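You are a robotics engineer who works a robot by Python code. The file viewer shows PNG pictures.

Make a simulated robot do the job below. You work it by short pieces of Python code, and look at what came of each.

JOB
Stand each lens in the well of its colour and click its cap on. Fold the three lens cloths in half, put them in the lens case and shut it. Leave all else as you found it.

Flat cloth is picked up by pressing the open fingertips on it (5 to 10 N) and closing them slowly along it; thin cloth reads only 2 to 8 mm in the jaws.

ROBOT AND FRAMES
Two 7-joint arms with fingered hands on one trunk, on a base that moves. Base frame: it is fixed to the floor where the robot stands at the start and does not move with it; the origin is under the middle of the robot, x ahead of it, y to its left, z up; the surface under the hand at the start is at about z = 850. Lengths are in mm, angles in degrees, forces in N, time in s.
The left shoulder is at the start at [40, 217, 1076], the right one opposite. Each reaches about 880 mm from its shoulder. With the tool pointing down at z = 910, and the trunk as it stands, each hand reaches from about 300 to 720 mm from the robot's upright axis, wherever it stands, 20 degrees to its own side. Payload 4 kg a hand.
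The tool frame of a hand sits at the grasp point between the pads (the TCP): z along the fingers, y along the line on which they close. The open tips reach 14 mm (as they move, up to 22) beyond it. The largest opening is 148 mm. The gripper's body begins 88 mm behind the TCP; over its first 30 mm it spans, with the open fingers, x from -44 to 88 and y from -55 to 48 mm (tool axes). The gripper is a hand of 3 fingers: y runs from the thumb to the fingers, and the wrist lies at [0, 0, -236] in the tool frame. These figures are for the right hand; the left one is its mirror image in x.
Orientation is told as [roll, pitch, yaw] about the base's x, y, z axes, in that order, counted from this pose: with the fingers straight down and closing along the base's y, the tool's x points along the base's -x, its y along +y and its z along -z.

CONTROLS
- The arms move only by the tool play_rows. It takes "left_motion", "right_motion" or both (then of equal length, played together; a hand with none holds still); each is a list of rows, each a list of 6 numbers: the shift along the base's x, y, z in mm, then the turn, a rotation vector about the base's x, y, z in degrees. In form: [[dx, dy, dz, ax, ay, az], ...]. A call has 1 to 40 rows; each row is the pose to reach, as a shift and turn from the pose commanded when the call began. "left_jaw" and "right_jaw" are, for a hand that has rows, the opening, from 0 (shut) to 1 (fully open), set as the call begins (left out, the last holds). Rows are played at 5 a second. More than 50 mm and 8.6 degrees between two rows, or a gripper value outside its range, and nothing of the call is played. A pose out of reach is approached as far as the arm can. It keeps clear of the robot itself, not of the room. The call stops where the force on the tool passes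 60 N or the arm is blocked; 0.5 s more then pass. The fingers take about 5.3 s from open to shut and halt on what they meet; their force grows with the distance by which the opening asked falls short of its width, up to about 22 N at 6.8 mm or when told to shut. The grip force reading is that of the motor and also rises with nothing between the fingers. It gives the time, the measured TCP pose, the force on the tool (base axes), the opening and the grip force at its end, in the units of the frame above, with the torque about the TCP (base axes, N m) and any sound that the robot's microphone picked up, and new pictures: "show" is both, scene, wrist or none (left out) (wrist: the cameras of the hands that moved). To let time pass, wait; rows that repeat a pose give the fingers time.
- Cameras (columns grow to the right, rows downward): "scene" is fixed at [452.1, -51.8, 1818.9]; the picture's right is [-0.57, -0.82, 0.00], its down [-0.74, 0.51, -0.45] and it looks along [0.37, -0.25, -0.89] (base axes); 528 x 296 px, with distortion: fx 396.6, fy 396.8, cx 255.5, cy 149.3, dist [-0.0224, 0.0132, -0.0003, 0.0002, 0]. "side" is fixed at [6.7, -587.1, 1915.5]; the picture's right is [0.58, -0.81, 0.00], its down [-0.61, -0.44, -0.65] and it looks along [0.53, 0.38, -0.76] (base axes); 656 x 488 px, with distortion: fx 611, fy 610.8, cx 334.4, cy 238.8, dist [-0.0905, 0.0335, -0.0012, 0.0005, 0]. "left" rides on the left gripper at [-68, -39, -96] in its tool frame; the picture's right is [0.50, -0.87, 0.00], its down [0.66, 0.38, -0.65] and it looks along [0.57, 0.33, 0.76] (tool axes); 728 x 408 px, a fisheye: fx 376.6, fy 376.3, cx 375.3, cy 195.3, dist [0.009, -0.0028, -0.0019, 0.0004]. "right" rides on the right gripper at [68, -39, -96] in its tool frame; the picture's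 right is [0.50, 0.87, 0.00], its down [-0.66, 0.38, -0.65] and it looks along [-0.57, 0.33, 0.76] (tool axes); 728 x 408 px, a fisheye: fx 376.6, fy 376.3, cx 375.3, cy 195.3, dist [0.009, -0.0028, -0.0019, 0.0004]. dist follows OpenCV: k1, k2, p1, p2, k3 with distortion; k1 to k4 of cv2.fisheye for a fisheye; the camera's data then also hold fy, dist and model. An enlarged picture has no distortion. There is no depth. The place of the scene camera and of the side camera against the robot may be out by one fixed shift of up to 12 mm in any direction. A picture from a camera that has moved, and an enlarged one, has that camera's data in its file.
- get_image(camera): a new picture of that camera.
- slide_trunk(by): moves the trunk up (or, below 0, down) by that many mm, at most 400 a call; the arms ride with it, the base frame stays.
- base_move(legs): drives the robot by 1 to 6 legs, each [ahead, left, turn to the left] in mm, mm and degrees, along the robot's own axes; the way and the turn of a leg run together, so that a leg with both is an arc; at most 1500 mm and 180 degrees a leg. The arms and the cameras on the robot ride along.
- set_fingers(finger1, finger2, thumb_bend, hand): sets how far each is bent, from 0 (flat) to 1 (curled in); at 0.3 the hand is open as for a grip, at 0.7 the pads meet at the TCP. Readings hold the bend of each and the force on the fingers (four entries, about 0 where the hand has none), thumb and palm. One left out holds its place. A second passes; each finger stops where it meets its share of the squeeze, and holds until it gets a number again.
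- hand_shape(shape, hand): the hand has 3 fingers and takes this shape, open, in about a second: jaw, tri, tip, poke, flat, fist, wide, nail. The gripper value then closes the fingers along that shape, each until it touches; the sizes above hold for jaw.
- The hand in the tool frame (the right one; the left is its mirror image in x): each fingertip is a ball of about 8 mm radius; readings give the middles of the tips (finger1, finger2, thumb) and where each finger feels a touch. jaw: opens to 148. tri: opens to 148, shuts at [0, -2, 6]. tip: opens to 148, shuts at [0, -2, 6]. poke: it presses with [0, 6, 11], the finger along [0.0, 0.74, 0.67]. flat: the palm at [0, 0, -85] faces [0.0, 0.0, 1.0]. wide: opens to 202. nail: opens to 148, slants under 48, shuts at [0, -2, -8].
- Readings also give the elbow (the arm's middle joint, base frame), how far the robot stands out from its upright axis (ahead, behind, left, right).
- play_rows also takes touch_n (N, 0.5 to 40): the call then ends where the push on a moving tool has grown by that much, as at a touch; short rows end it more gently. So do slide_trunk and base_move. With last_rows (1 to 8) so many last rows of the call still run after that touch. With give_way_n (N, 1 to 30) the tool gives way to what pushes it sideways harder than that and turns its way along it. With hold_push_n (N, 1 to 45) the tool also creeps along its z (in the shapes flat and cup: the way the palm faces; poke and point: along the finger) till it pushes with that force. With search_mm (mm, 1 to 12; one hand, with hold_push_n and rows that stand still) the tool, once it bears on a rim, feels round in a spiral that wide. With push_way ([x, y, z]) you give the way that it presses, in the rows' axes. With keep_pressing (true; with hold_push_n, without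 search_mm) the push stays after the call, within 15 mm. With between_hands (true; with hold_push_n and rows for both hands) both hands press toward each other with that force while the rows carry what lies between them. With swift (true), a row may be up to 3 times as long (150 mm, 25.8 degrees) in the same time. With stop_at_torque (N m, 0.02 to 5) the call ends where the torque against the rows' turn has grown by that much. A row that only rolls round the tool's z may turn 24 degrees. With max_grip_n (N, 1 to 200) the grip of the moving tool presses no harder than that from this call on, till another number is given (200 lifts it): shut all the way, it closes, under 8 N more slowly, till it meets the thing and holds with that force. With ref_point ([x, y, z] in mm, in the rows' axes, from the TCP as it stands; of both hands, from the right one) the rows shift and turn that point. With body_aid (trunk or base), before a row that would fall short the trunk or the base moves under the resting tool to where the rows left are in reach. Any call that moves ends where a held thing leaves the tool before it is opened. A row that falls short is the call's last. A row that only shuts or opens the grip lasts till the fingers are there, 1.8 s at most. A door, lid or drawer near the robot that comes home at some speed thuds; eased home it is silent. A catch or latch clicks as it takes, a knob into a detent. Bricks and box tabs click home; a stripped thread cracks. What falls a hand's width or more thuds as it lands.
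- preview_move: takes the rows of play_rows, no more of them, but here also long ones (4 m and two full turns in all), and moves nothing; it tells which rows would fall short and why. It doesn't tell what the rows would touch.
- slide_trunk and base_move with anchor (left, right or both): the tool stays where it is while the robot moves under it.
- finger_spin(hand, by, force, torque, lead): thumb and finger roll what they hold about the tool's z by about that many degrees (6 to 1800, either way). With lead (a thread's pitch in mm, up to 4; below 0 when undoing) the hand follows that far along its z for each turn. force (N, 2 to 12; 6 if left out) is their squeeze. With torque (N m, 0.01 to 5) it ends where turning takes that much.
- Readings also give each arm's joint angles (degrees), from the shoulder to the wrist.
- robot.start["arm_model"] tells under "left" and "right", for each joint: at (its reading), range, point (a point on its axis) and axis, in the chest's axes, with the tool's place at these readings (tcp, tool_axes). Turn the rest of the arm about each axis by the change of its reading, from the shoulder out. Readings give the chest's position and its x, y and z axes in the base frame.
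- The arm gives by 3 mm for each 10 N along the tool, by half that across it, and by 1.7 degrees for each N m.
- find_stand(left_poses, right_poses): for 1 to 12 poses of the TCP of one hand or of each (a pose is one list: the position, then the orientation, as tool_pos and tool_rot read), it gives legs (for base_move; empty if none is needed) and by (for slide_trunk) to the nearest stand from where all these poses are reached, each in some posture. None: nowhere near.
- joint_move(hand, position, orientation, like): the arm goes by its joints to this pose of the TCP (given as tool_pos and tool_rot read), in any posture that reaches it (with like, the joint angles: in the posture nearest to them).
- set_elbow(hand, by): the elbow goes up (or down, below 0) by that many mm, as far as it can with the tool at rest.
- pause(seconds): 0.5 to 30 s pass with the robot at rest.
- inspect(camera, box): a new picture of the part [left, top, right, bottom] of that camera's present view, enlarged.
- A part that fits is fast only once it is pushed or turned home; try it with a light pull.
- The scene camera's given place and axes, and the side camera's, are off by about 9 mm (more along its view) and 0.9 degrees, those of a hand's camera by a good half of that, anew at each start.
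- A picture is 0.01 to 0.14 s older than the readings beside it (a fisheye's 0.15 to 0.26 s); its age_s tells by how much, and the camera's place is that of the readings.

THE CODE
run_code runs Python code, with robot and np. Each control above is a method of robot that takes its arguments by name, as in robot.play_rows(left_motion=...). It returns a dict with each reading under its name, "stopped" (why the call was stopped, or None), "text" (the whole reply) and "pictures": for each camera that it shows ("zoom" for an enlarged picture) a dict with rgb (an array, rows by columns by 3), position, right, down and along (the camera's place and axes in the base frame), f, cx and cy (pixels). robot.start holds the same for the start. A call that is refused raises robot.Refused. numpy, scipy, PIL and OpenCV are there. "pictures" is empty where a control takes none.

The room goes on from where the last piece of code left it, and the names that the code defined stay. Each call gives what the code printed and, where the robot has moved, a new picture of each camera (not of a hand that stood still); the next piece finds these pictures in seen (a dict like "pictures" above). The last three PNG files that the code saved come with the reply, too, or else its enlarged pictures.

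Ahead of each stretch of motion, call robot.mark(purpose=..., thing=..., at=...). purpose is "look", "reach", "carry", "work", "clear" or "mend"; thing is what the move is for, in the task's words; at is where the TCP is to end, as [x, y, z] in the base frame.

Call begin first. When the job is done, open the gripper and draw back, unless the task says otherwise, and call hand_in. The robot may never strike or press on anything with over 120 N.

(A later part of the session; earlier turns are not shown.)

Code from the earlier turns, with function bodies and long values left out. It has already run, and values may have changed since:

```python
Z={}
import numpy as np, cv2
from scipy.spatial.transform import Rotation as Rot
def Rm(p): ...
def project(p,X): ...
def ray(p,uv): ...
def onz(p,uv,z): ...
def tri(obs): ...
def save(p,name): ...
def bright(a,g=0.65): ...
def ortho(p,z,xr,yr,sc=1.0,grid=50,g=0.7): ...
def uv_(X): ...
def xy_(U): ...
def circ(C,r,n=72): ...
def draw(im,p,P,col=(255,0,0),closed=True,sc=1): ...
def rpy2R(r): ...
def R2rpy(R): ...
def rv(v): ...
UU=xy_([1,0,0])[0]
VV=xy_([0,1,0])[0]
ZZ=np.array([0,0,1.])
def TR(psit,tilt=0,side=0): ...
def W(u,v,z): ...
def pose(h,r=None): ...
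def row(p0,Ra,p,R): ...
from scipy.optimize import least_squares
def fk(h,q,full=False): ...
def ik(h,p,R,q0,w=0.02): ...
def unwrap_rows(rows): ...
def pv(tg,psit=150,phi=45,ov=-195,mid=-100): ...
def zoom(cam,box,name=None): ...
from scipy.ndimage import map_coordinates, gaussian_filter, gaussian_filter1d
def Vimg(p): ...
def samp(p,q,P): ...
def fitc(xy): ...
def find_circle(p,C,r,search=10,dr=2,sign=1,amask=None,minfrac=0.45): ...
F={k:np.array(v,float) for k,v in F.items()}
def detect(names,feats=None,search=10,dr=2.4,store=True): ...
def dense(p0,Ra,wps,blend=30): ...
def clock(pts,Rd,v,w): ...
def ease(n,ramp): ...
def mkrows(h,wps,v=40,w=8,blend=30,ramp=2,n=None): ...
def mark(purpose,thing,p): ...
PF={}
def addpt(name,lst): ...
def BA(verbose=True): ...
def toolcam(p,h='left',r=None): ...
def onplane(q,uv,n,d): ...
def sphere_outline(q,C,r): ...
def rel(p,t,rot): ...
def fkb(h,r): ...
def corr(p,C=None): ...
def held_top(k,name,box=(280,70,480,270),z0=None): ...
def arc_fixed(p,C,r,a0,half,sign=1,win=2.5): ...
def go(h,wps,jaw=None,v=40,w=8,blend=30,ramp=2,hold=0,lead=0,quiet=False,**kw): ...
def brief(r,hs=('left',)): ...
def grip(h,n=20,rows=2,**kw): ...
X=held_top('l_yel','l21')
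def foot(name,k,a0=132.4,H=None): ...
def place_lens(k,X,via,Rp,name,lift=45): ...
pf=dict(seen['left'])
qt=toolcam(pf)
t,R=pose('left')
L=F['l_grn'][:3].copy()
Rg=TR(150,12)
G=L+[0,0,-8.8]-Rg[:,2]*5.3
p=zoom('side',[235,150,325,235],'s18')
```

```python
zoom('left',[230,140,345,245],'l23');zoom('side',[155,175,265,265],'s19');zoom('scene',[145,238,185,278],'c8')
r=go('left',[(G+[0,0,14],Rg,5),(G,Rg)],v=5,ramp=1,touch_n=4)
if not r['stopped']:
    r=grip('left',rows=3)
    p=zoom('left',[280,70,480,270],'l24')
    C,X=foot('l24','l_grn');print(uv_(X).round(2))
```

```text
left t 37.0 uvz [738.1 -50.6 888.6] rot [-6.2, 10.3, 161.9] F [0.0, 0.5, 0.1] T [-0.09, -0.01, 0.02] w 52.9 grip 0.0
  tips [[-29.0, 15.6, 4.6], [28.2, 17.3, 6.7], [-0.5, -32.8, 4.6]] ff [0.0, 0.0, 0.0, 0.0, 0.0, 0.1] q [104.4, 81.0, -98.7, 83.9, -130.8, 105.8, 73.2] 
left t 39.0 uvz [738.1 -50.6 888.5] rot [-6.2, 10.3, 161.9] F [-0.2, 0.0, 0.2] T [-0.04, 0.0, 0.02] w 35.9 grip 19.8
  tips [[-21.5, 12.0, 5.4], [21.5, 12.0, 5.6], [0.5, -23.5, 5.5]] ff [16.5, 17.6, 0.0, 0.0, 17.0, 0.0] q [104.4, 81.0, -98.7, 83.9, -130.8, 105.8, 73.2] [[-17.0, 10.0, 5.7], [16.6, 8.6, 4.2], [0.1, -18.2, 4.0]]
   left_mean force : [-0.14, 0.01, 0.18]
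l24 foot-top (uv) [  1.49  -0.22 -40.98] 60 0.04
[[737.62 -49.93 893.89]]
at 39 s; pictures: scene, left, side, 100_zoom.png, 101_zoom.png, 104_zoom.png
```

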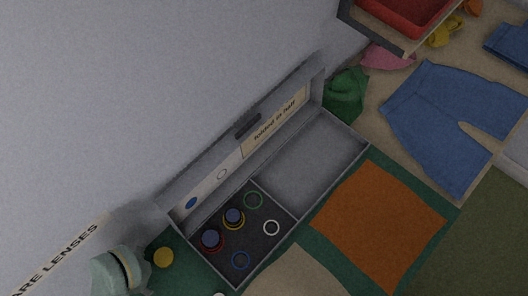

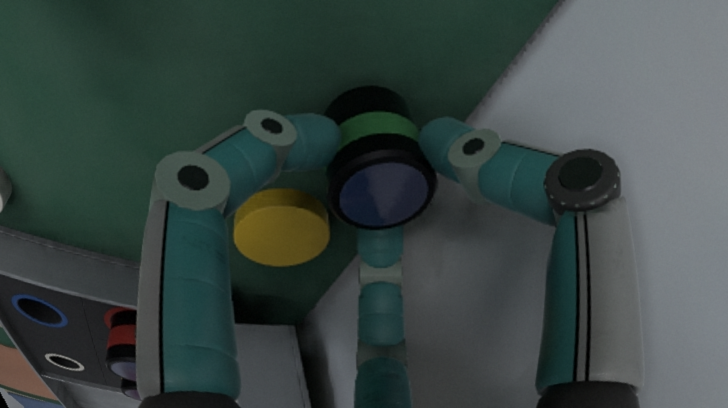

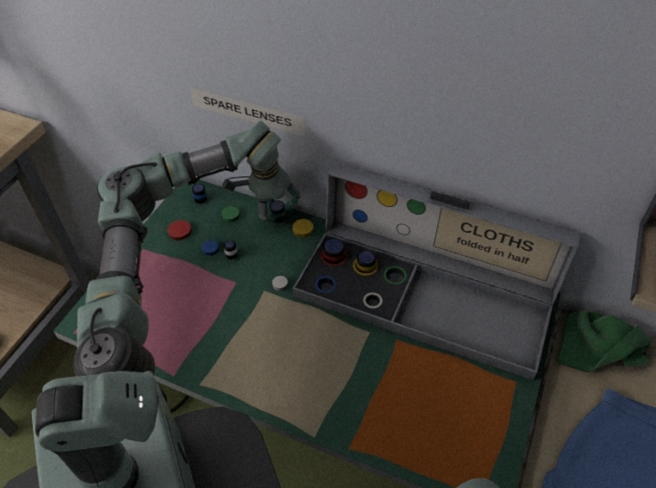

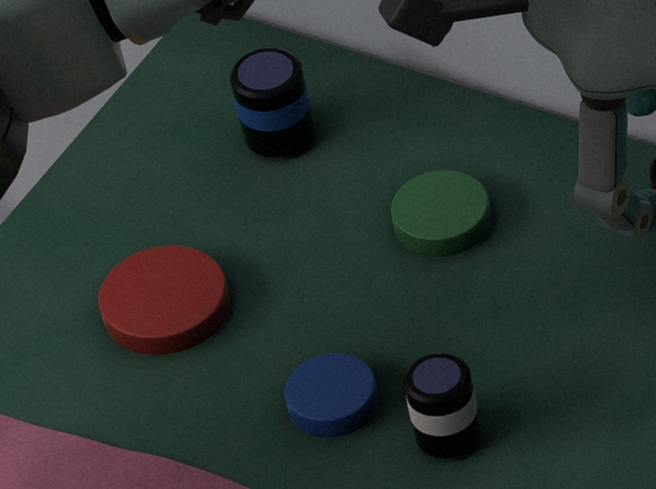

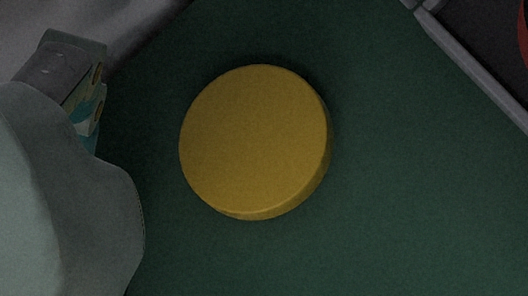

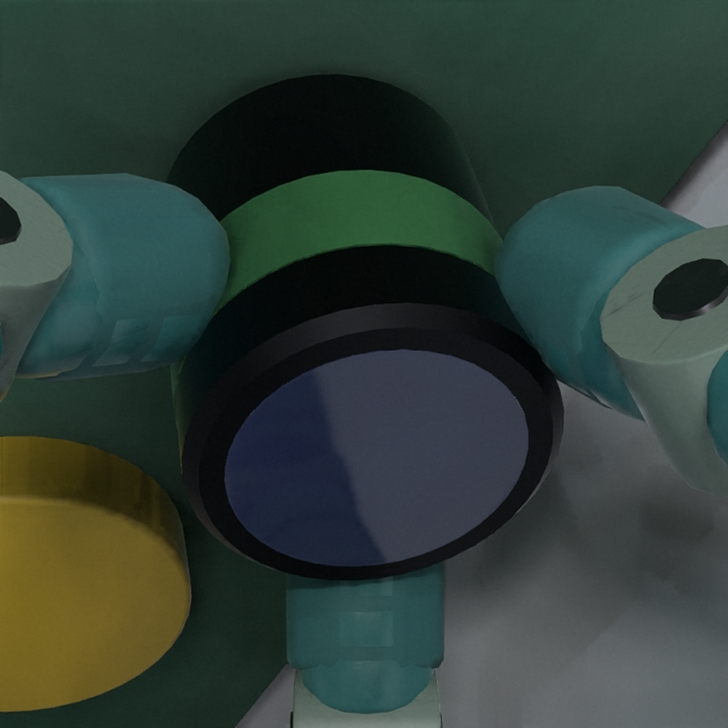

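```python
def basis(n):
    a=np.cross([0,1,0],n);a/=np.linalg.norm(a);return a,np.cross(n,a)
def edge_rays(p,q,C,n,r,ang,win,sign):
    a,b=basis(n);D=np.outer(np.cos(ang),a)+np.outer(np.sin(ang),b);t=np.arange(-win-.6,win+.61,0.04)
    pr=np.nan_to_num(samp(p,q,C+(r+t)[None,:,None]*D[:,None,:]));g=-sign*gaussian_filter1d(pr,4,axis=1,order=1);g[:,np.abs(t)>win]=0
    m=g.max(1)>0.35*np.median(g.max(1));P=(C+(r+t[g.argmax(1)])[:,None]*D)[m];d=P-q['position'];return d/np.linalg.norm(d,axis=1,keepdims=True)
def circ_res(o,d,C,n,r):
    P=o+d*(((C-o)@n)/(d@n))[:,None];return np.linalg.norm(P-C,axis=1)-r
def lens_pose(p,k,X0,n0=ZZ,usefoot=True,a0=132.4):
    q=corr(p);f=F[k];H=f[2]-849.7;x=np.r_[X0,n0[:2]];o=q['position']
    for win in (2.0,1.0,0.6):
        n=np.r_[x[3:],np.sqrt(1-x[3:]@x[3:])]
        d1=edge_rays(p,q,x[:3],n,f[3]-0.1,np.linspace(0,2*np.pi,120,endpoint=False),win,1)
        d2=edge_rays(p,q,x[:3]-n*(H-1.4),n,f[3]+3.9,np.radians(a0+np.linspace(-50,50,50)),win,-1) if usefoot and win<2 else None
        def res(x):
            n=np.r_[x[3:],np.sqrt(1-x[3:]@x[3:])];e=circ_res(o,d1,x[:3],n,f[3]-0.1)
            return e if d2 is None else np.r_[e,circ_res(o,d2,x[:3]-n*(H-1.4),n,f[3]+3.9)]
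        s=least_squares(res,x,loss='cauchy',f_scale=0.1);x=s.x
    n=np.r_[x[3:],np.sqrt(1-x[3:]@x[3:])]
    print('top',uv_(x[:3])[0].round(2),'lean deg (u,v)',np.degrees(uv_(n)[0][:2]).round(2),'res',np.median(np.abs(s.fun)).round(3));return x[:3],n
for nm,k in [('l15','l_red'),('l21','l_yel'),('l22','l_grn'),('l24','l_grn')]:
    lens_pose(Z[nm],k,F[k][:3],usefoot=False);X,n=lens_pose(Z[nm],k,F[k][:3])
t,R=pose('left');off=R.T@(X-t);nt=R.T@n
def level(R,n):
    ax=np.cross(n,ZZ);return Rot.from_rotvec(ax/np.linalg.norm(ax)*np.arcsin(np.linalg.norm(ax))).as_matrix()@R
Rp=level(R,n);print(R2rpy(Rp))
H=F['l_grn'][2]-849.7;Wl=F['w_grn'][:3]
def tcp(zbot): return np.r_[Wl[:2],zbot+H]-Rp@off
mark('carry','green lens',tcp(854))
r=go('left',[(t+[0,0,30]-UU*6,R,15),(W(650,-90,945),Rp,40),(W(605,-240,945),Rp,40),(W(625,-350,940),Rp,25),(tcp(893),Rp,10),(tcp(878),Rp)],v=38,hold=3)
t,R=pose('left');p=zoom('left',[280,50,480,250],'l25')
lens_pose(p,'l_grn',t+R@off,R@nt,usefoot=False);X,n=lens_pose(p,'l_grn',t+R@off,R@nt)
print('foot',uv_(X-n*H).round(2),'well',uv_(Wl).round(2))
C,nn,sd=arc_fixed(p,Wl,F['w_grn'][3]-0.15,132.4,70);print('ring',uv_(C).round(2),nn,sd)
save(bright(p['rgb']),'a.png')
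```

```text
code40:17: RuntimeWarning: invalid value encountered in sqrt
  n=np.r_[x[3:],np.sqrt(1-x[3:]@x[3:])];e=circ_res(o,d1,x[:3],n,f[3]-0.1)
top [647.96 -85.25 899.11] lean deg (u,v) [0.07 0.03] res 0.022
top [647.99 -85.3  899.04] lean deg (u,v) [0.02 0.11] res 0.027
top [559.27 -67.13 893.84] lean deg (u,v) [-0.03  0.44] res 0.003
top [559.22 -67.05 893.97] lean deg (u,v) [0.04 0.28] res 0.01
top [739.06 -50.27 892.16] lean deg (u,v) [-0.19  0.24] res 0.003
top [739.08 -50.28 892.13] lean deg (u,v) [-0.18  0.28] res 0.002
top [738.24 -50.81 892.9 ] lean deg (u,v) [-2.3  -0.47] res 0.001
top [738.25 -50.82 892.87] lean deg (u,v) [-2.3  -0.43] res 0.002
[ -4.64089402   8.5343431  162.15514907]
left t 42.6 uvz [ 669.3 -372.5  916.4] rot [-4.6, 8.5, 162.3] F [-0.3, -0.6, -0.6] T [0.1, -0.04, 0.03] w 36.3 grip 19.9
  tips [[-20.0, 11.6, 4.5], [20.2, 10.9, 4.8], [0.1, -24.0, 5.2]] ff [16.3, 17.6, 0.0, 0.0, 17.6, 0.1] q [99.7, 41.6, -93.3, 72.7, -130.3, 112.6, 98.0] [[-17.2, 8.6, 5.8], [16.2, 9.4, 5.1], [0.6, -18.9, 4.2]]
   left_mean force : [-0.27, -0.31, -0.47]
top [ 670.08 -371.92  920.66] lean deg (u,v) [-0.16  0.5 ] res 0.002
top [ 670.07 -371.91  920.66] lean deg (u,v) [-0.14  0.49] res 0.003
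foot [[ 670.18 -372.28  878.28]] well [[ 670.23 -371.88  871.33]]
ring [[ 670.36 -371.85  871.33]] 60 0.06686616848121862
at 43 s; pictures: scene, left, side, a.png
```

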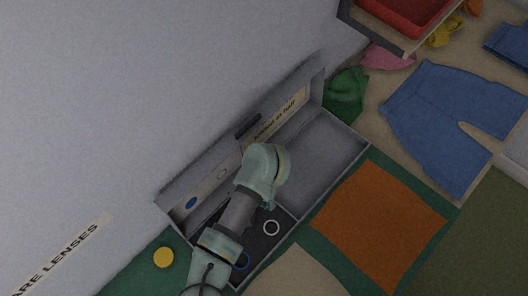

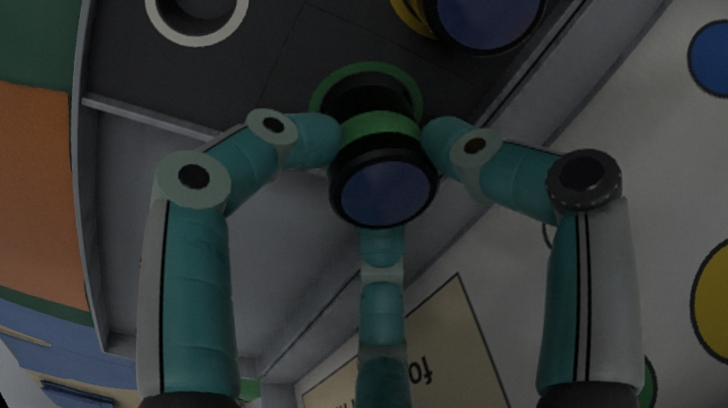

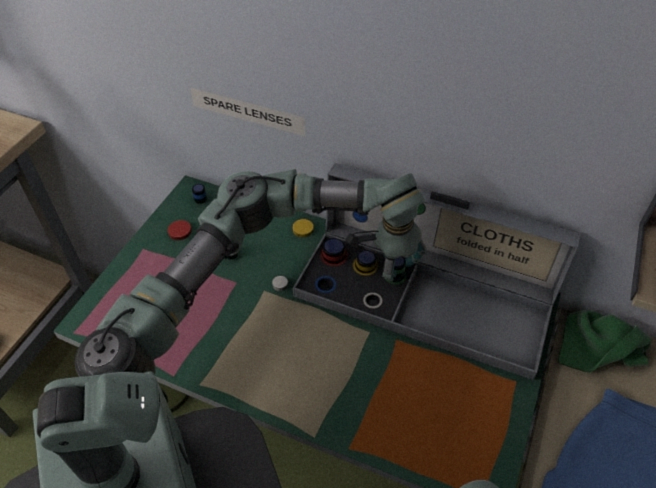

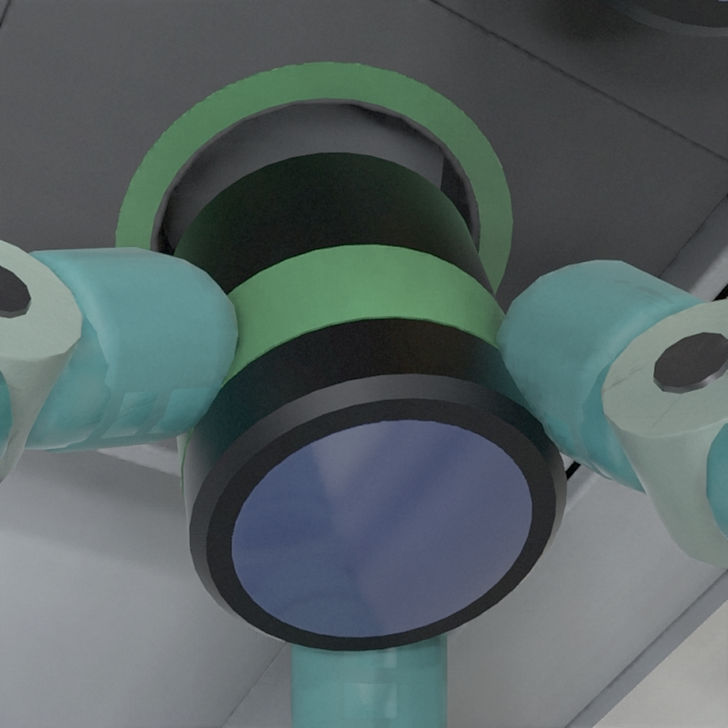

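```python
t,R=pose('left')
r=go('left',[(t+[0,0.3,-5],R,2),(t+[0,0.3,-27],R)],v=5,ramp=1,touch_n=4)
zf=(X-n*H)[2]+pose('left')[0][2]-t[2];print('foot z',zf)
if zf<857:
    t,R=pose('left');L=F['l_blu'][:3].copy();Rb=TR(150,3);G=L+[0,0,-8]-Rb[:,2]*5.3
    mark('reach','blue lens',G)
    r=go('left',[(t+[0,0,45]-UU*3,R,16),(W(645,-120,950),TR(150,5),60),(W(695,125,945),Rb,30),(G+[0,0,30],Rb)],jaw=48,lead=1,v=45,hold=3)
    zoom('left',[280,40,480,240],'l26');detect(['l26'],['l_blu'],search=7)
```

```text
STOPPED stopped in row 7 (left hand): the force on the tool changed by as much as was asked; the commanded pose now lies on the row's line, as far along as the tool got
left t 44.9 uvz [ 669.1 -372.   892.6] rot [-4.7, 8.5, 162.3] F [-0.1, 0.2, 2.1] T [0.02, 0.0, 0.03] w 36.4 grip 20.1
  tips [[-20.0, 11.6, 4.5], [21.2, 10.4, 5.1], [0.1, -24.0, 5.2]] ff [16.2, 17.7, 0.1, 0.0, 18.3, 0.0] q [96.8, 42.0, -92.6, 73.7, -130.8, 110.2, 100.0] [[-16.6, 9.4, 5.7], [17.4, 7.5, 3.8], [0.4, -19.5, 4.0]]
foot z 854.4848640481972
left t 49.6 uvz [716.4 154.  919. ] rot [-1.5, 2.9, 162.3] F [-0.6, -0.4, 0.4] T [0.07, -0.1, 0.01] w 48.6 grip 0.1
  tips [[-26.8, 15.6, 5.7], [27.1, 15.9, 6.4], [-0.1, -31.4, 5.6]] ff [0.1, 0.0, 0.1, 0.1, 0.0, 0.0] q [115.1, 92.0, -95.4, 62.3, -148.0, 130.3, 25.5] 
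   left_mean force : [-0.13, -0.33, 0.03]
l26 l_blu [0.32 3.42] 11.98 120 0.03
at 50 s; pictures: scene, left, side, 111_zoom.png
```

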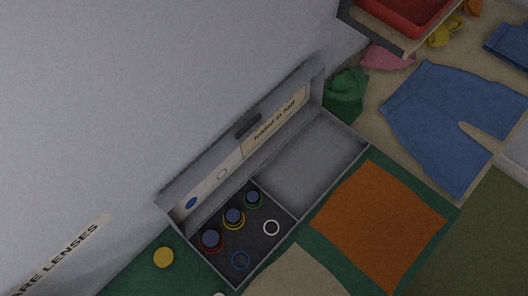

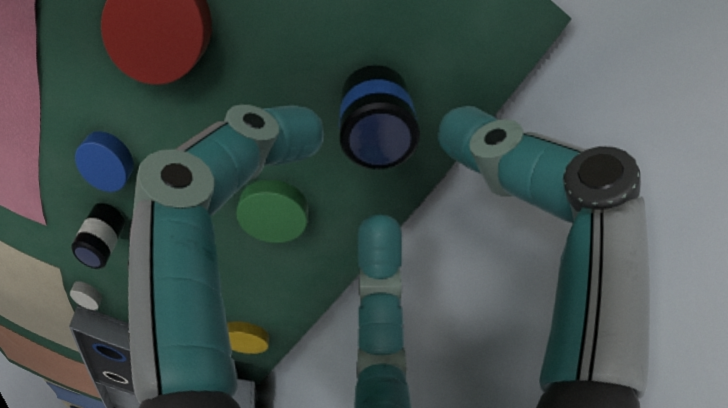

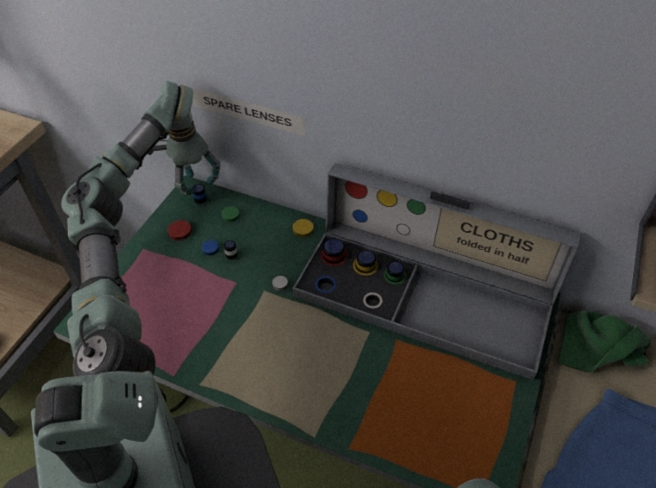

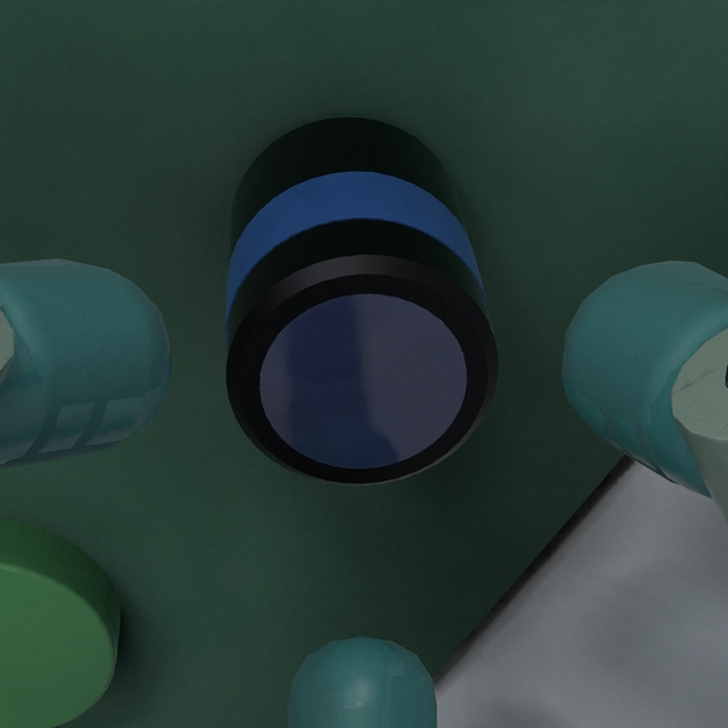

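```python
zoom('left',[90,0,225,100],'l27');zoom('left',[225,165,320,255],'l28');zoom('left',[60,120,145,280],'l29')
detect(['s19'],['l_blu','l_wht'],search=3);detect(['l29'],['l_wht'],search=4)
BA(verbose=False)
L=F['l_blu'][:3].copy();X,n=lens_pose(Z['l26'],'l_blu',L)
L[:2]=(L[:2]+X[:2])/2
G=L+[0,0,-7.8]-Rb[:,2]*5.3
r=go('left',[(G+[0,0,15],Rb,5),(G,Rb)],v=10,ramp=1.5)
if not r['stopped']:
    r=grip('left',rows=3)
    X,n=lens_pose(zoom('left',[290,70,470,250],'l30'),'l_blu',L)
```

```text
s19 l_blu [-0.29 -0.19] 12.27 120 0.07
s19 l_wht [0.2  0.24] 9.92 120 0.05
l29 l_wht [0.57 1.01] 9.82 120 0.04
cost 84.4 n 584 table 849.65 +- 1.01 wells z 871.56
scene [ -0.24  -0.5   -0.43  -7.13  -0.89 -10.51] [0.17 0.24 0.11 4.25 3.01 1.84]
side [-0.00e+00 -4.00e-02  1.00e-02 -3.61e+00 -4.72e+00 -1.43e+01] [0.08 0.13 0.07 3.09 2.02 2.24]
left [ 0.11  0.25  0.38 -2.97 -0.91 -2.97] [0.06 0.08 0.07 0.55 0.85 0.9 ]
right [ 0.08  0.31 -0.04  1.86  0.62 -6.54] [0.09 0.09 0.07 1.08 1.04 1.21]
w_red [ 669.23 -227.79  871.52] 30.64 [0.47 0.4  1.2 ]
w_yel [ 669.73 -302.93  871.54] 27.68 [0.5  0.45 1.19]
w_grn [ 670.11 -372.04  871.66] 24.97 [0.54 0.52 1.19]
w_blu [ 587.32 -243.27  871.48] 22.28 [0.4  0.36 1.19]
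w_wht [ 587.95 -351.59  871.59] 20.0 [0.46 0.47 1.19]
l_red [648.23 -84.94 898.39] 20.52 [0.47 0.37 1.21]
l_yel [560.2  -66.46 894.  ] 17.62 [0.56 0.64 1.28]
l_grn [738.93 -50.37 892.33] 14.89 [0.58 0.42 1.25]
l_wht [591.84  -6.06 888.53] 9.9 [0.34 0.4  1.19]
l_blu [717.57 154.32 890.69] 12.33 [0.55 0.52 1.24]
top [717.79 154.11 890.15] lean deg (u,v) [-0.43  0.43] res 0.004
left t 51.0 uvz [717.1 153.7 888.4] rot [-1.7, 2.3, 162.3] F [-0.5, 0.1, 0.0] T [-0.03, -0.09, 0.02] w 48.6 grip 0.2
  tips [[-26.8, 15.6, 5.7], [27.1, 15.9, 6.4], [-0.1, -31.4, 5.6]] ff [0.0, 0.0, 0.0, 0.1, 0.1, 0.0] q [112.1, 92.8, -99.0, 63.1, -139.8, 121.7, 31.7] 
left t 52.7 uvz [717.1 153.8 888.2] rot [-1.7, 2.3, 162.3] F [-0.3, 0.0, -0.1] T [0.0, -0.05, 0.02] w 28.8 grip 19.3
  tips [[-16.9, 10.6, 4.6], [16.9, 11.3, 4.9], [-0.2, -21.2, 4.9]] ff [17.1, 17.0, 0.1, 0.0, 17.6, 0.1] q [112.1, 92.9, -99.0, 63.2, -139.8, 121.6, 31.7] [[-12.9, 7.9, 4.4], [15.0, 7.8, 5.3], [0.0, -16.3, 4.8]]
   left_mean force : [-0.34, 0.04, 0.31]
top [717.61 153.64 890.81] lean deg (u,v) [-0.6   0.16] res 0.004
at 53 s; pictures: scene, left, side, 114_zoom.png, 115_zoom.png, 118_zoom.png
```

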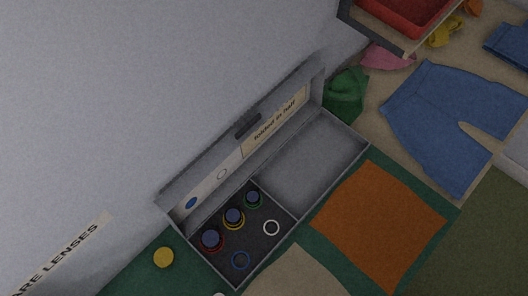

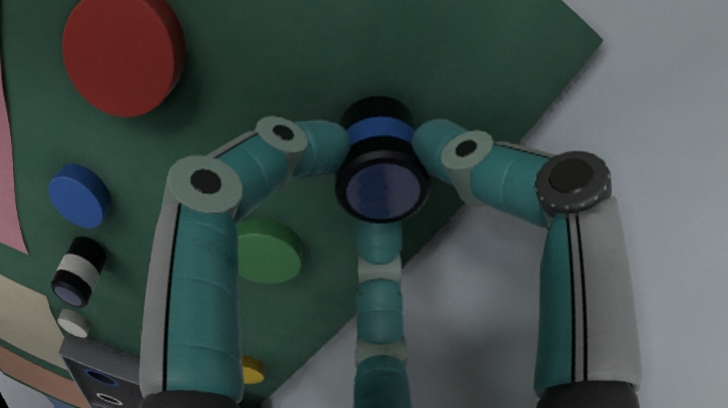

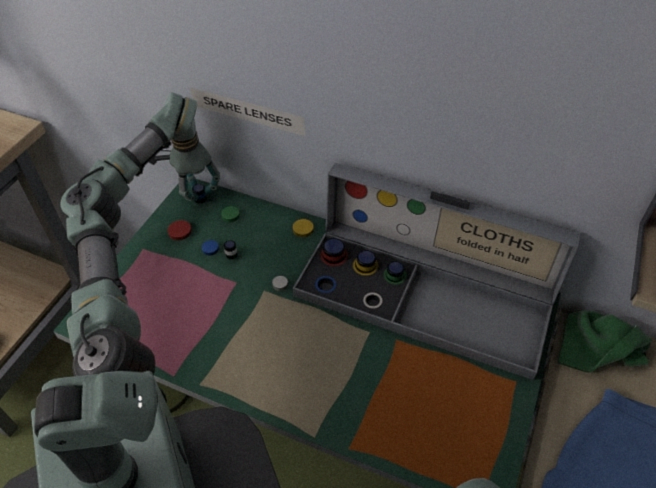

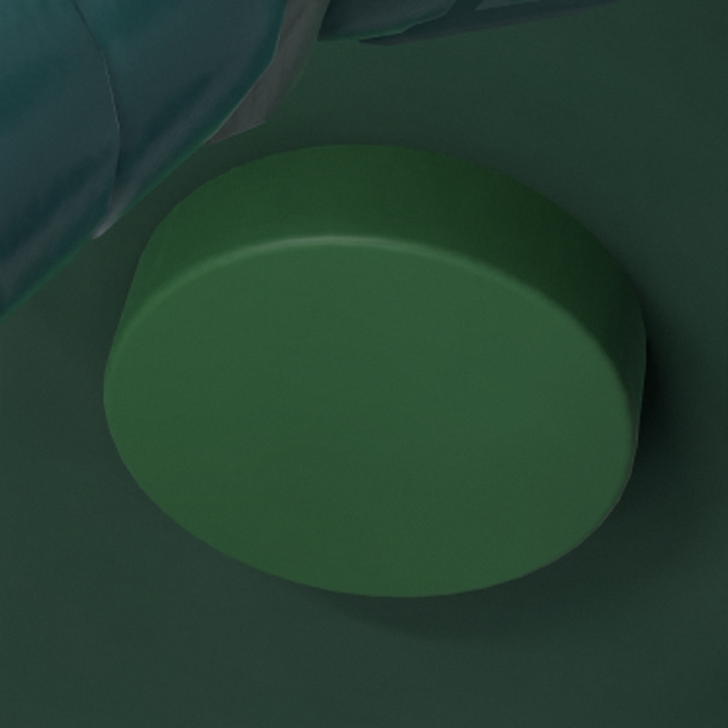

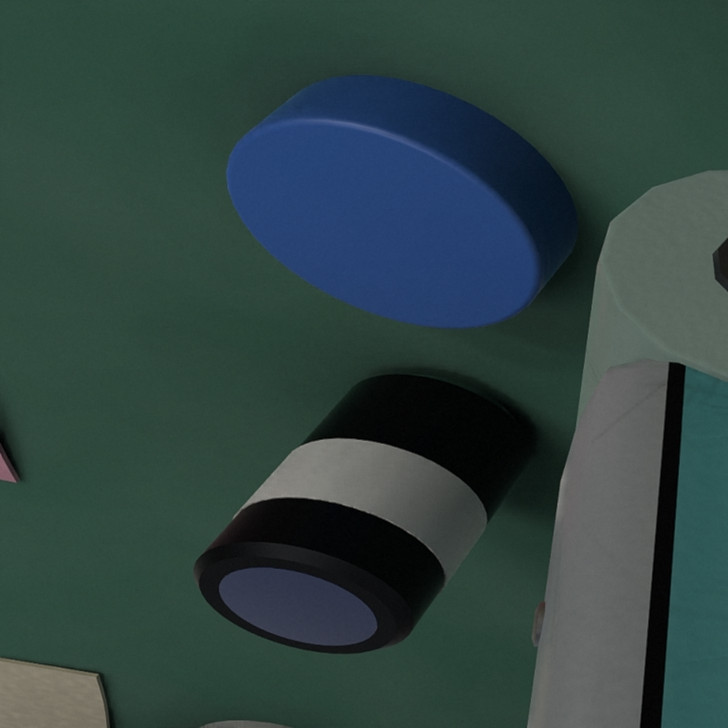

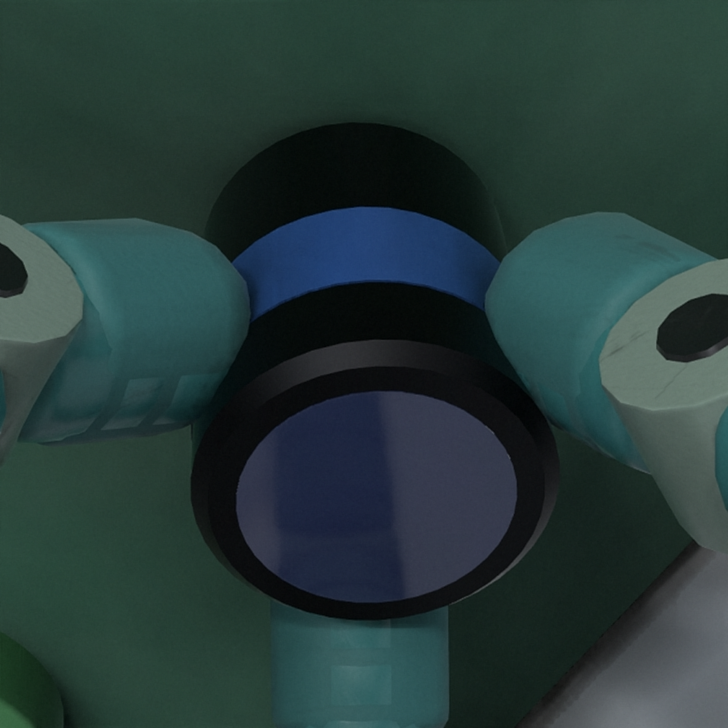

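```python
zoom('left',[55,0,195,125],'l31')
r=place_lens('blu',X,[(660,-40),(592,-220)],TR(150,2.7),'blue lens')
```

```text
hover err [ 0.1 -0.4  0.3]
STOPPED stopped in row 7 (left hand): the force on the tool changed by as much as was asked; the commanded pose now lies on the row's line, as far along as the tool got
left t 58.7 uvz [ 586.7 -243.4  892.1] rot [-1.3, 2.3, 162.3] F [-0.3, -0.5, 1.8] T [0.05, -0.02, 0.03] w 29.2 grip 19.7
  tips [[-16.3, 10.2, 5.6], [16.9, 11.3, 4.9], [-0.2, -21.2, 4.9]] ff [17.7, 18.1, 0.0, 0.0, 19.5, 0.1] q [95.3, 63.9, -87.1, 104.5, -128.8, 118.8, 104.4] [[-13.0, 7.0, 4.4], [14.5, 8.0, 4.8], [0.0, -16.6, 5.1]]
foot z 853.7
at 59 s; pictures: scene, left, side, 120_zoom.png
```

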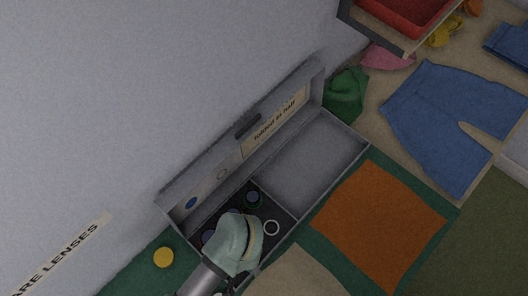

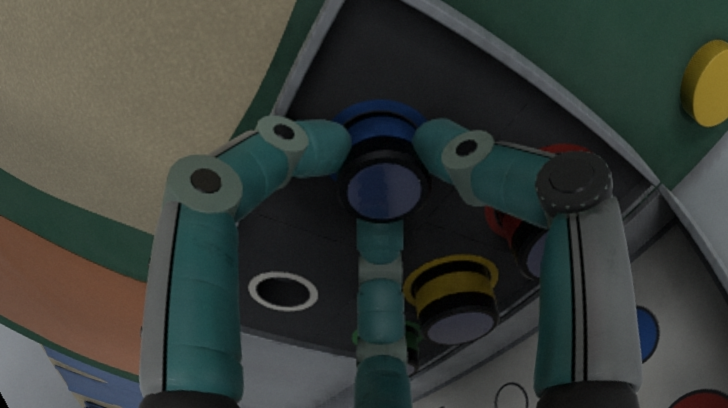

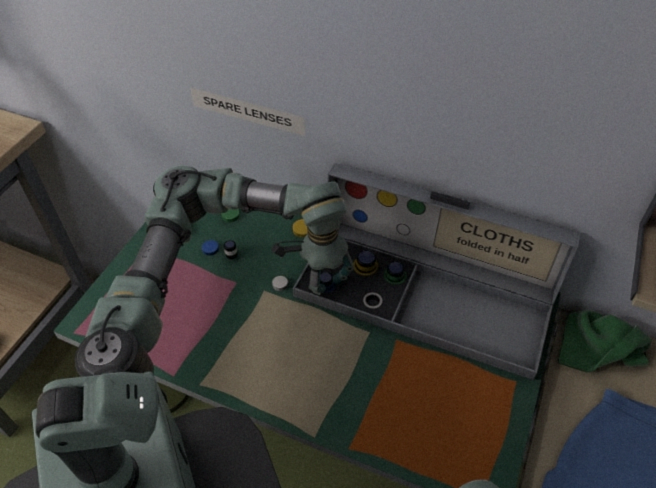

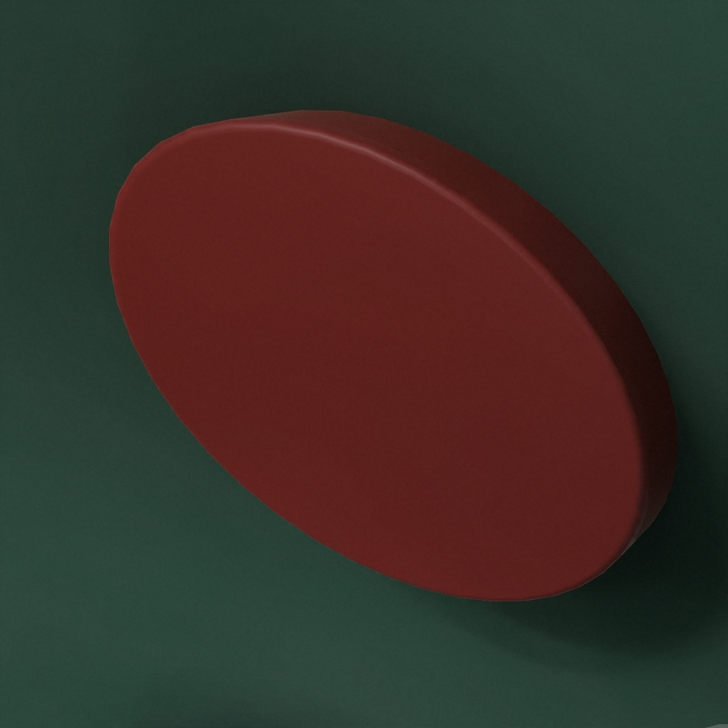

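```python
t,R=pose('left');L=F['l_wht'][:3].copy();G=L+[0,0,-2.3]
mark('reach','white lens',G)
r=go('left',[(t+[0,0,38],R,14),(G+[0,0,40],TR(150),16),(G,TR(150))],jaw=42,lead=1,v=38)
if not r['stopped'] and np.linalg.norm(pose('left')[0]-G)<2.5:
    r=grip('left',rows=2)
    X,n=lens_pose(zoom('left',[300,80,460,240],'l32'),'l_wht',L)
```

```text
left t 62.2 uvz [592.1  -5.9 885.3] rot [0.0, 0.2, 162.5] F [-0.3, -0.2, 0.3] T [0.02, -0.05, 0.01] w 43.2 grip 0.1
  tips [[-24.0, 13.9, 5.9], [24.9, 13.8, 4.3], [-0.4, -28.6, 5.0]] ff [0.0, 0.1, 0.0, 0.0, 0.0, 0.1] q [102.8, 96.7, -92.2, 108.8, -131.8, 124.5, 72.8] 
left t 63.8 uvz [591.8  -5.7 885.5] rot [0.0, 0.3, 162.5] F [-0.2, -0.1, 0.7] T [0.0, -0.04, 0.02] w 25.2 grip 20.0
  tips [[-14.8, 9.0, 4.8], [16.7, 10.3, 4.7], [-0.3, -18.4, 3.8]] ff [17.1, 17.6, 0.0, 0.1, 17.2, 0.1] q [102.8, 96.7, -92.2, 108.9, -131.8, 124.5, 72.8] [[-11.3, 6.5, 5.3], [13.4, 7.5, 5.0], [-0.6, -12.5, 4.7]]
   left_mean force : [-0.26, -0.11, 0.58]
top [592.44  -6.42 888.92] lean deg (u,v) [0.02 0.88] res 0.002
at 64 s; pictures: scene, left, side, 126_zoom.png
```

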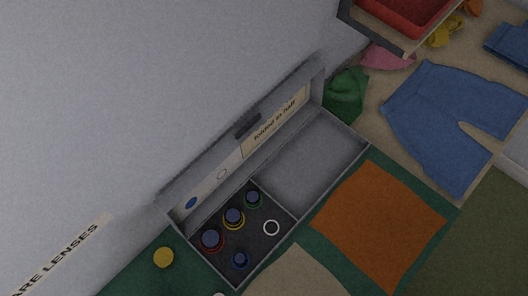

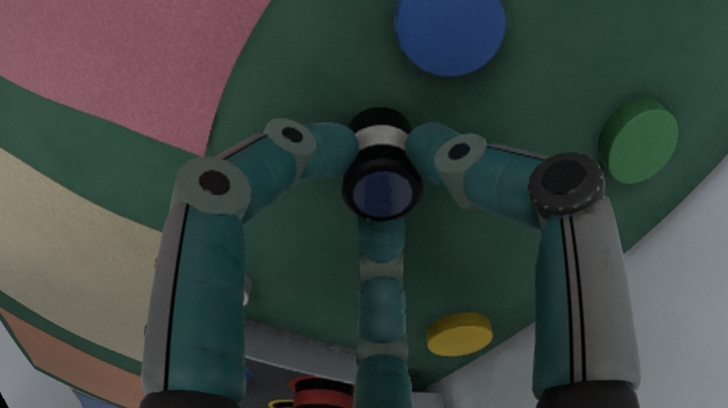

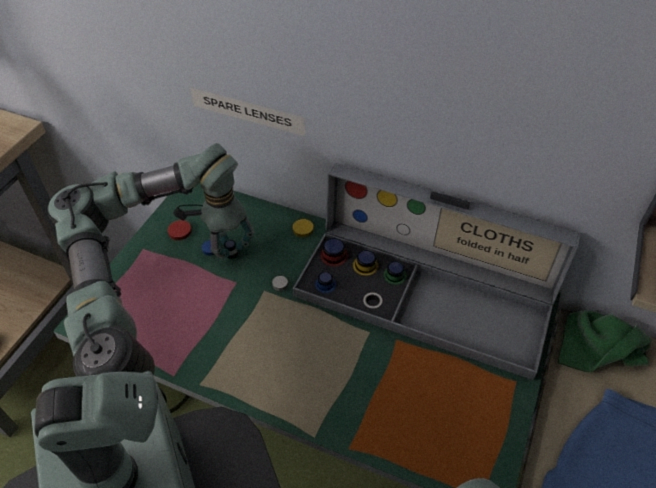

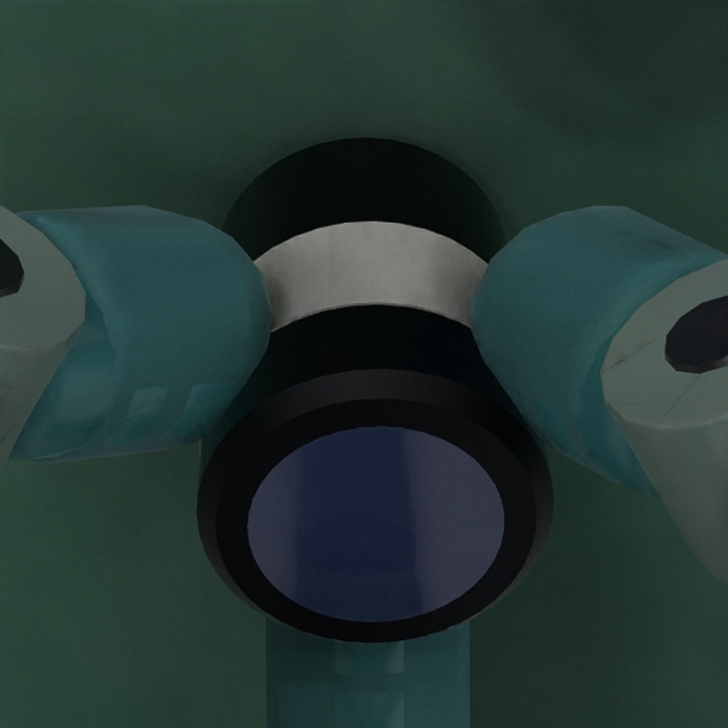

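```python
zoom('left',[385,0,520,90],'l33');zoom('left',[590,85,690,195],'l34');zoom('left',[415,295,505,370],'l35')
r=place_lens('wht',X,[(589,-290)],TR(150,0),'white lens',lift=58)
```

```text
hover err [-0.3 -0.7  0.5]
STOPPED stopped in row 7 (left hand): the force on the tool changed by as much as was asked; the commanded pose now lies on the row's line, as far along as the tool got
left t 69.6 uvz [ 587.8 -350.8  889.6] rot [-0.3, 0.1, 162.5] F [0.0, 0.6, 1.3] T [-0.1, 0.0, 0.01] w 25.5 grip 20.0
  tips [[-14.8, 9.0, 4.8], [18.2, 10.4, 5.0], [-0.3, -18.4, 3.8]] ff [18.4, 19.1, 0.0, 0.1, 17.8, 0.0] q [91.1, 46.8, -82.0, 88.1, -132.3, 122.6, 103.1] [[-10.7, 7.1, 4.6], [12.8, 7.2, 5.1], [0.4, -13.1, 5.5]]
foot z 854.2
at 70 s; pictures: scene, left, side, 128_zoom.png, 129_zoom.png, 130_zoom.png
```

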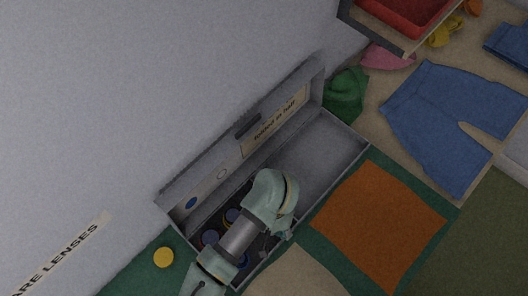

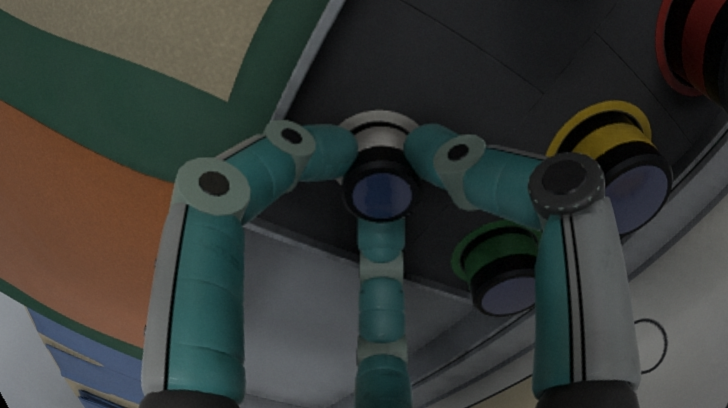

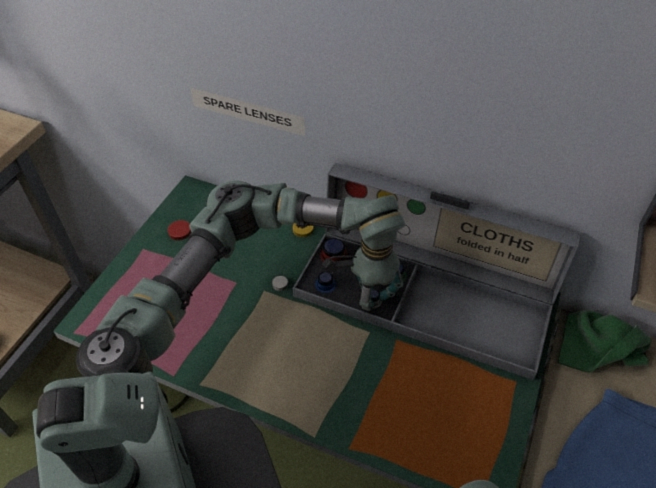

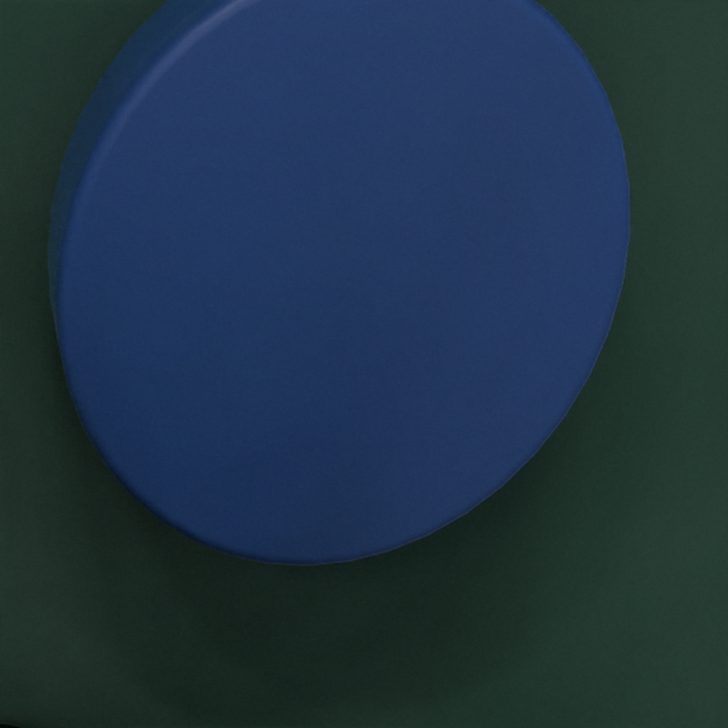

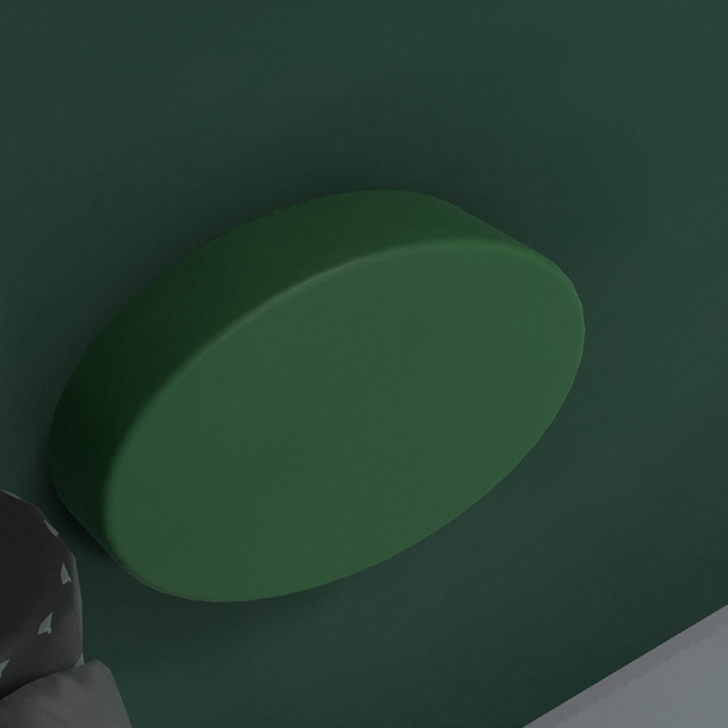

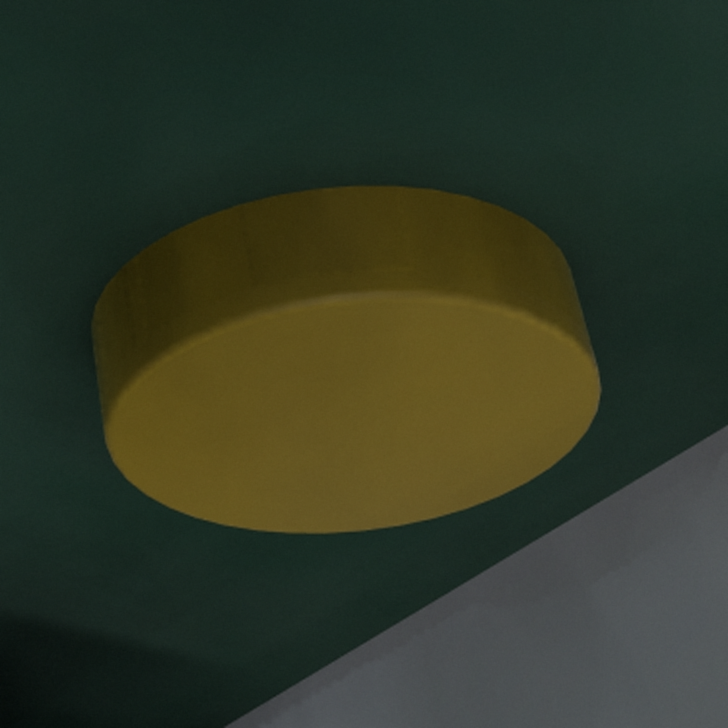

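```python
def featimg(p):
    if 'Fe' not in p:
        a=gaussian_filter(np.asarray(p['rgb']).astype(float),(1,1,0))+6;s=a.sum(2,keepdims=True)
        p['Fe']=np.concatenate([a/s*4,0.5*np.log(s)],2)
    return p['Fe']
def cedge(p,q,C,n,r,ang,win):
    a,b=basis(n);D=np.outer(np.cos(ang),a)+np.outer(np.sin(ang),b);t=np.arange(-win-.6,win+.61,0.05)
    P=C+(r+t)[None,:,None]*D[:,None,:];uv=project(q,P.reshape(-1,3));Fe=featimg(p)
    pr=np.stack([map_coordinates(Fe[...,c],[uv[:,1],uv[:,0]],order=1,cval=np.nan).reshape(P.shape[:2]) for c in range(4)],-1)
    ok=~np.isnan(pr).any((1,2));g=np.linalg.norm(gaussian_filter1d(np.nan_to_num(pr),3,axis=1,order=1),axis=2);g[:,np.abs(t)>win]=0
    Pp=(C+(r+t[g.argmax(1)])[:,None]*D)[ok];d=Pp-q['position'];return d/np.linalg.norm(d,axis=1,keepdims=True)
def cap_fit(names,x0,wins=(5,2.5,1.2,0.8),z0=849.7):
    x=np.array(x0,float)
    for win in wins:
        E=[]
        for nme in names:
            p=Z[nme];q=corr(p);o=q['position'];a0=np.arctan2(o[1]-x[1],o[0]-x[0]);dist=np.hypot(*(o[:2]-x[:2]))
            half=np.arccos(min(x[2]/dist,0.99))
            E.append((nme,o,0,cedge(p,q,np.r_[x[:2],z0+0.1],ZZ,x[2],a0+np.linspace(-half+.15,half-.15,40),win)))
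            E.append((nme,o,1,cedge(p,q,np.r_[x[:2],z0+x[3]-0.4],ZZ,x[2],a0+np.linspace(half+.15,2*np.pi-half-.15,50),win)))
        def res(x): return np.concatenate([circ_res(o,d,np.r_[x[:2],z0+(x[3]-0.4 if top else 0.1)],ZZ,x[2]) for _,o,top,d in E]+[[(x[3]-x0[3])*0.2]])
        s=least_squares(res,x,loss='cauchy',f_scale=0.15*win+0.1);x=s.x
    print(uv_(np.r_[x[:2],0])[0][:2].round(2),'r',x[2].round(2),'H',x[3].round(2),[(nme,round(float(np.median(circ_res(o,d,np.r_[x[:2],z0+(x[3]-0.4 if top else 0.1)],ZZ,x[2]))),2)) for nme,o,top,d in E if len(d)]);return x
def g0(pic,uv,r): X=onz(corr(Z[pic]),uv,861)[0];return [X[0],X[1],r,11.5]
CAP={}
CAP['red']=cap_fit(['l31','l27','s19'],g0('s19',(163,291),27))
CAP['grn']=cap_fit(['l28','l34','s19'],g0('s19',(440,205),21.5))
CAP['blu']=cap_fit(['l29','l33','s19'],g0('s19',(330,386),19))
CAP['yel']=cap_fit(['l23','l35','c8','s18'],g0('s18',(461,443),24))
CAP['wht']=cap_fit(['l20' if False else 'l11','s14','s11'],g0('s14',(371,431),16.5))
```

```text
[607.12 144.18] r 27.52 H 9.67 [('l31', -0.02), ('l31', 0.0), ('l27', 0.1), ('l27', -0.14), ('s19', 0.66), ('s19', 0.08)]
[700.12  58.76] r 22.36 H 9.43 [('l28', 0.32), ('l28', -0.05), ('l34', 0.12), ('l34', -0.04), ('s19', -0.03), ('s19', -0.17)]
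[588.61  48.55] r 19.67 H 9.38 [('l29', 0.49), ('l29', -0.14), ('l33', -0.22), ('l33', -0.06), ('s19', 0.1), ('s19', -0.02)]
[ 728.43 -121.68] r 24.49 H 11.11 [('l23', -0.2), ('l23', -0.41), ('l35', 0.42), ('l35', 0.04), ('c8', -0.05), ('c8', 0.01), ('s18', 0.74), ('s18', -0.69)]
[ 561.2  -145.64] r 17.09 H 10.57 [('l11', 0.2), ('l11', -0.15), ('s14', 0.05), ('s14', 0.02), ('s11', 0.02), ('s11', -0.06)]
at 70 s; pictures: none, as the robot has not moved
```

```python
for k in ['case_fl','case_fr','case_br','div_f','div_b','lid_tl_in','lid_tl_out','lid_tr_in','lid_tr_out','t_corner_bl','wall1','wall2','t_beige_bl']: print(k,uv_(PF[k])[0].round(1))
t,R=pose('left');c=CAP['wht'];Rw=TR(182)
mark('reach','white cap',[c[0],c[1],864])
r=go('left',[(t+[0,0,42],R,14),(np.r_[c[:2],932]-VV*25,Rw,20),(np.r_[c[:2],900],Rw)],jaw=38,lead=1,v=35,hold=3)
p=zoom('left',[300,40,460,200],'l36')
x=cap_fit(['l36','l11','s14'],c,wins=(2,1.2,0.8))
```

```text
case_fl [ 542.6 -187.4  880.4]
case_fr [ 548.8 -704.4  879.1]
case_br [ 718.3 -705.1  880.7]
div_f [ 552.  -407.7  876.4]
div_b [ 710.6 -406.4  877.5]
lid_tl_in [ 731.6 -187.2 1051.1]
lid_tl_out [ 774.1 -185.9 1044.5]
lid_tr_in [ 738.5 -704.4 1047.7]
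lid_tr_out [ 777.8 -704.8 1043. ]
t_corner_bl [777.6 239.3 849.7]
wall1 [ 784.5 -109.9 1136.2]
wall2 [ 789.5 -108.3 1081.3]
t_beige_bl [ 530.6 -120.9  850.8]
left t 73.1 uvz [ 560.6 -144.8  899.6] rot [0.0, -0.1, -165.6] F [-0.2, -0.3, 0.1] T [0.05, -0.03, -0.01] w 37.6 grip 0.2
  tips [[-22.5, 12.6, 4.9], [23.0, 13.5, 5.5], [0.1, -26.8, 6.6]] ff [0.1, 0.0, 0.0, 0.0, 0.0, 0.0] q [88.3, 79.0, -75.8, 114.7, -129.8, 126.5, 127.4] 
   left_mean force : [-0.29, -0.43, -0.09]
[ 561.28 -145.55] r 17.14 H 10.22 [('l36', -0.16), ('l36', -0.43), ('l11', 0.65), ('l11', 0.11), ('s14', 0.07), ('s14', 0.08)]
at 73 s; pictures: scene, left, side, 135_zoom.png
```

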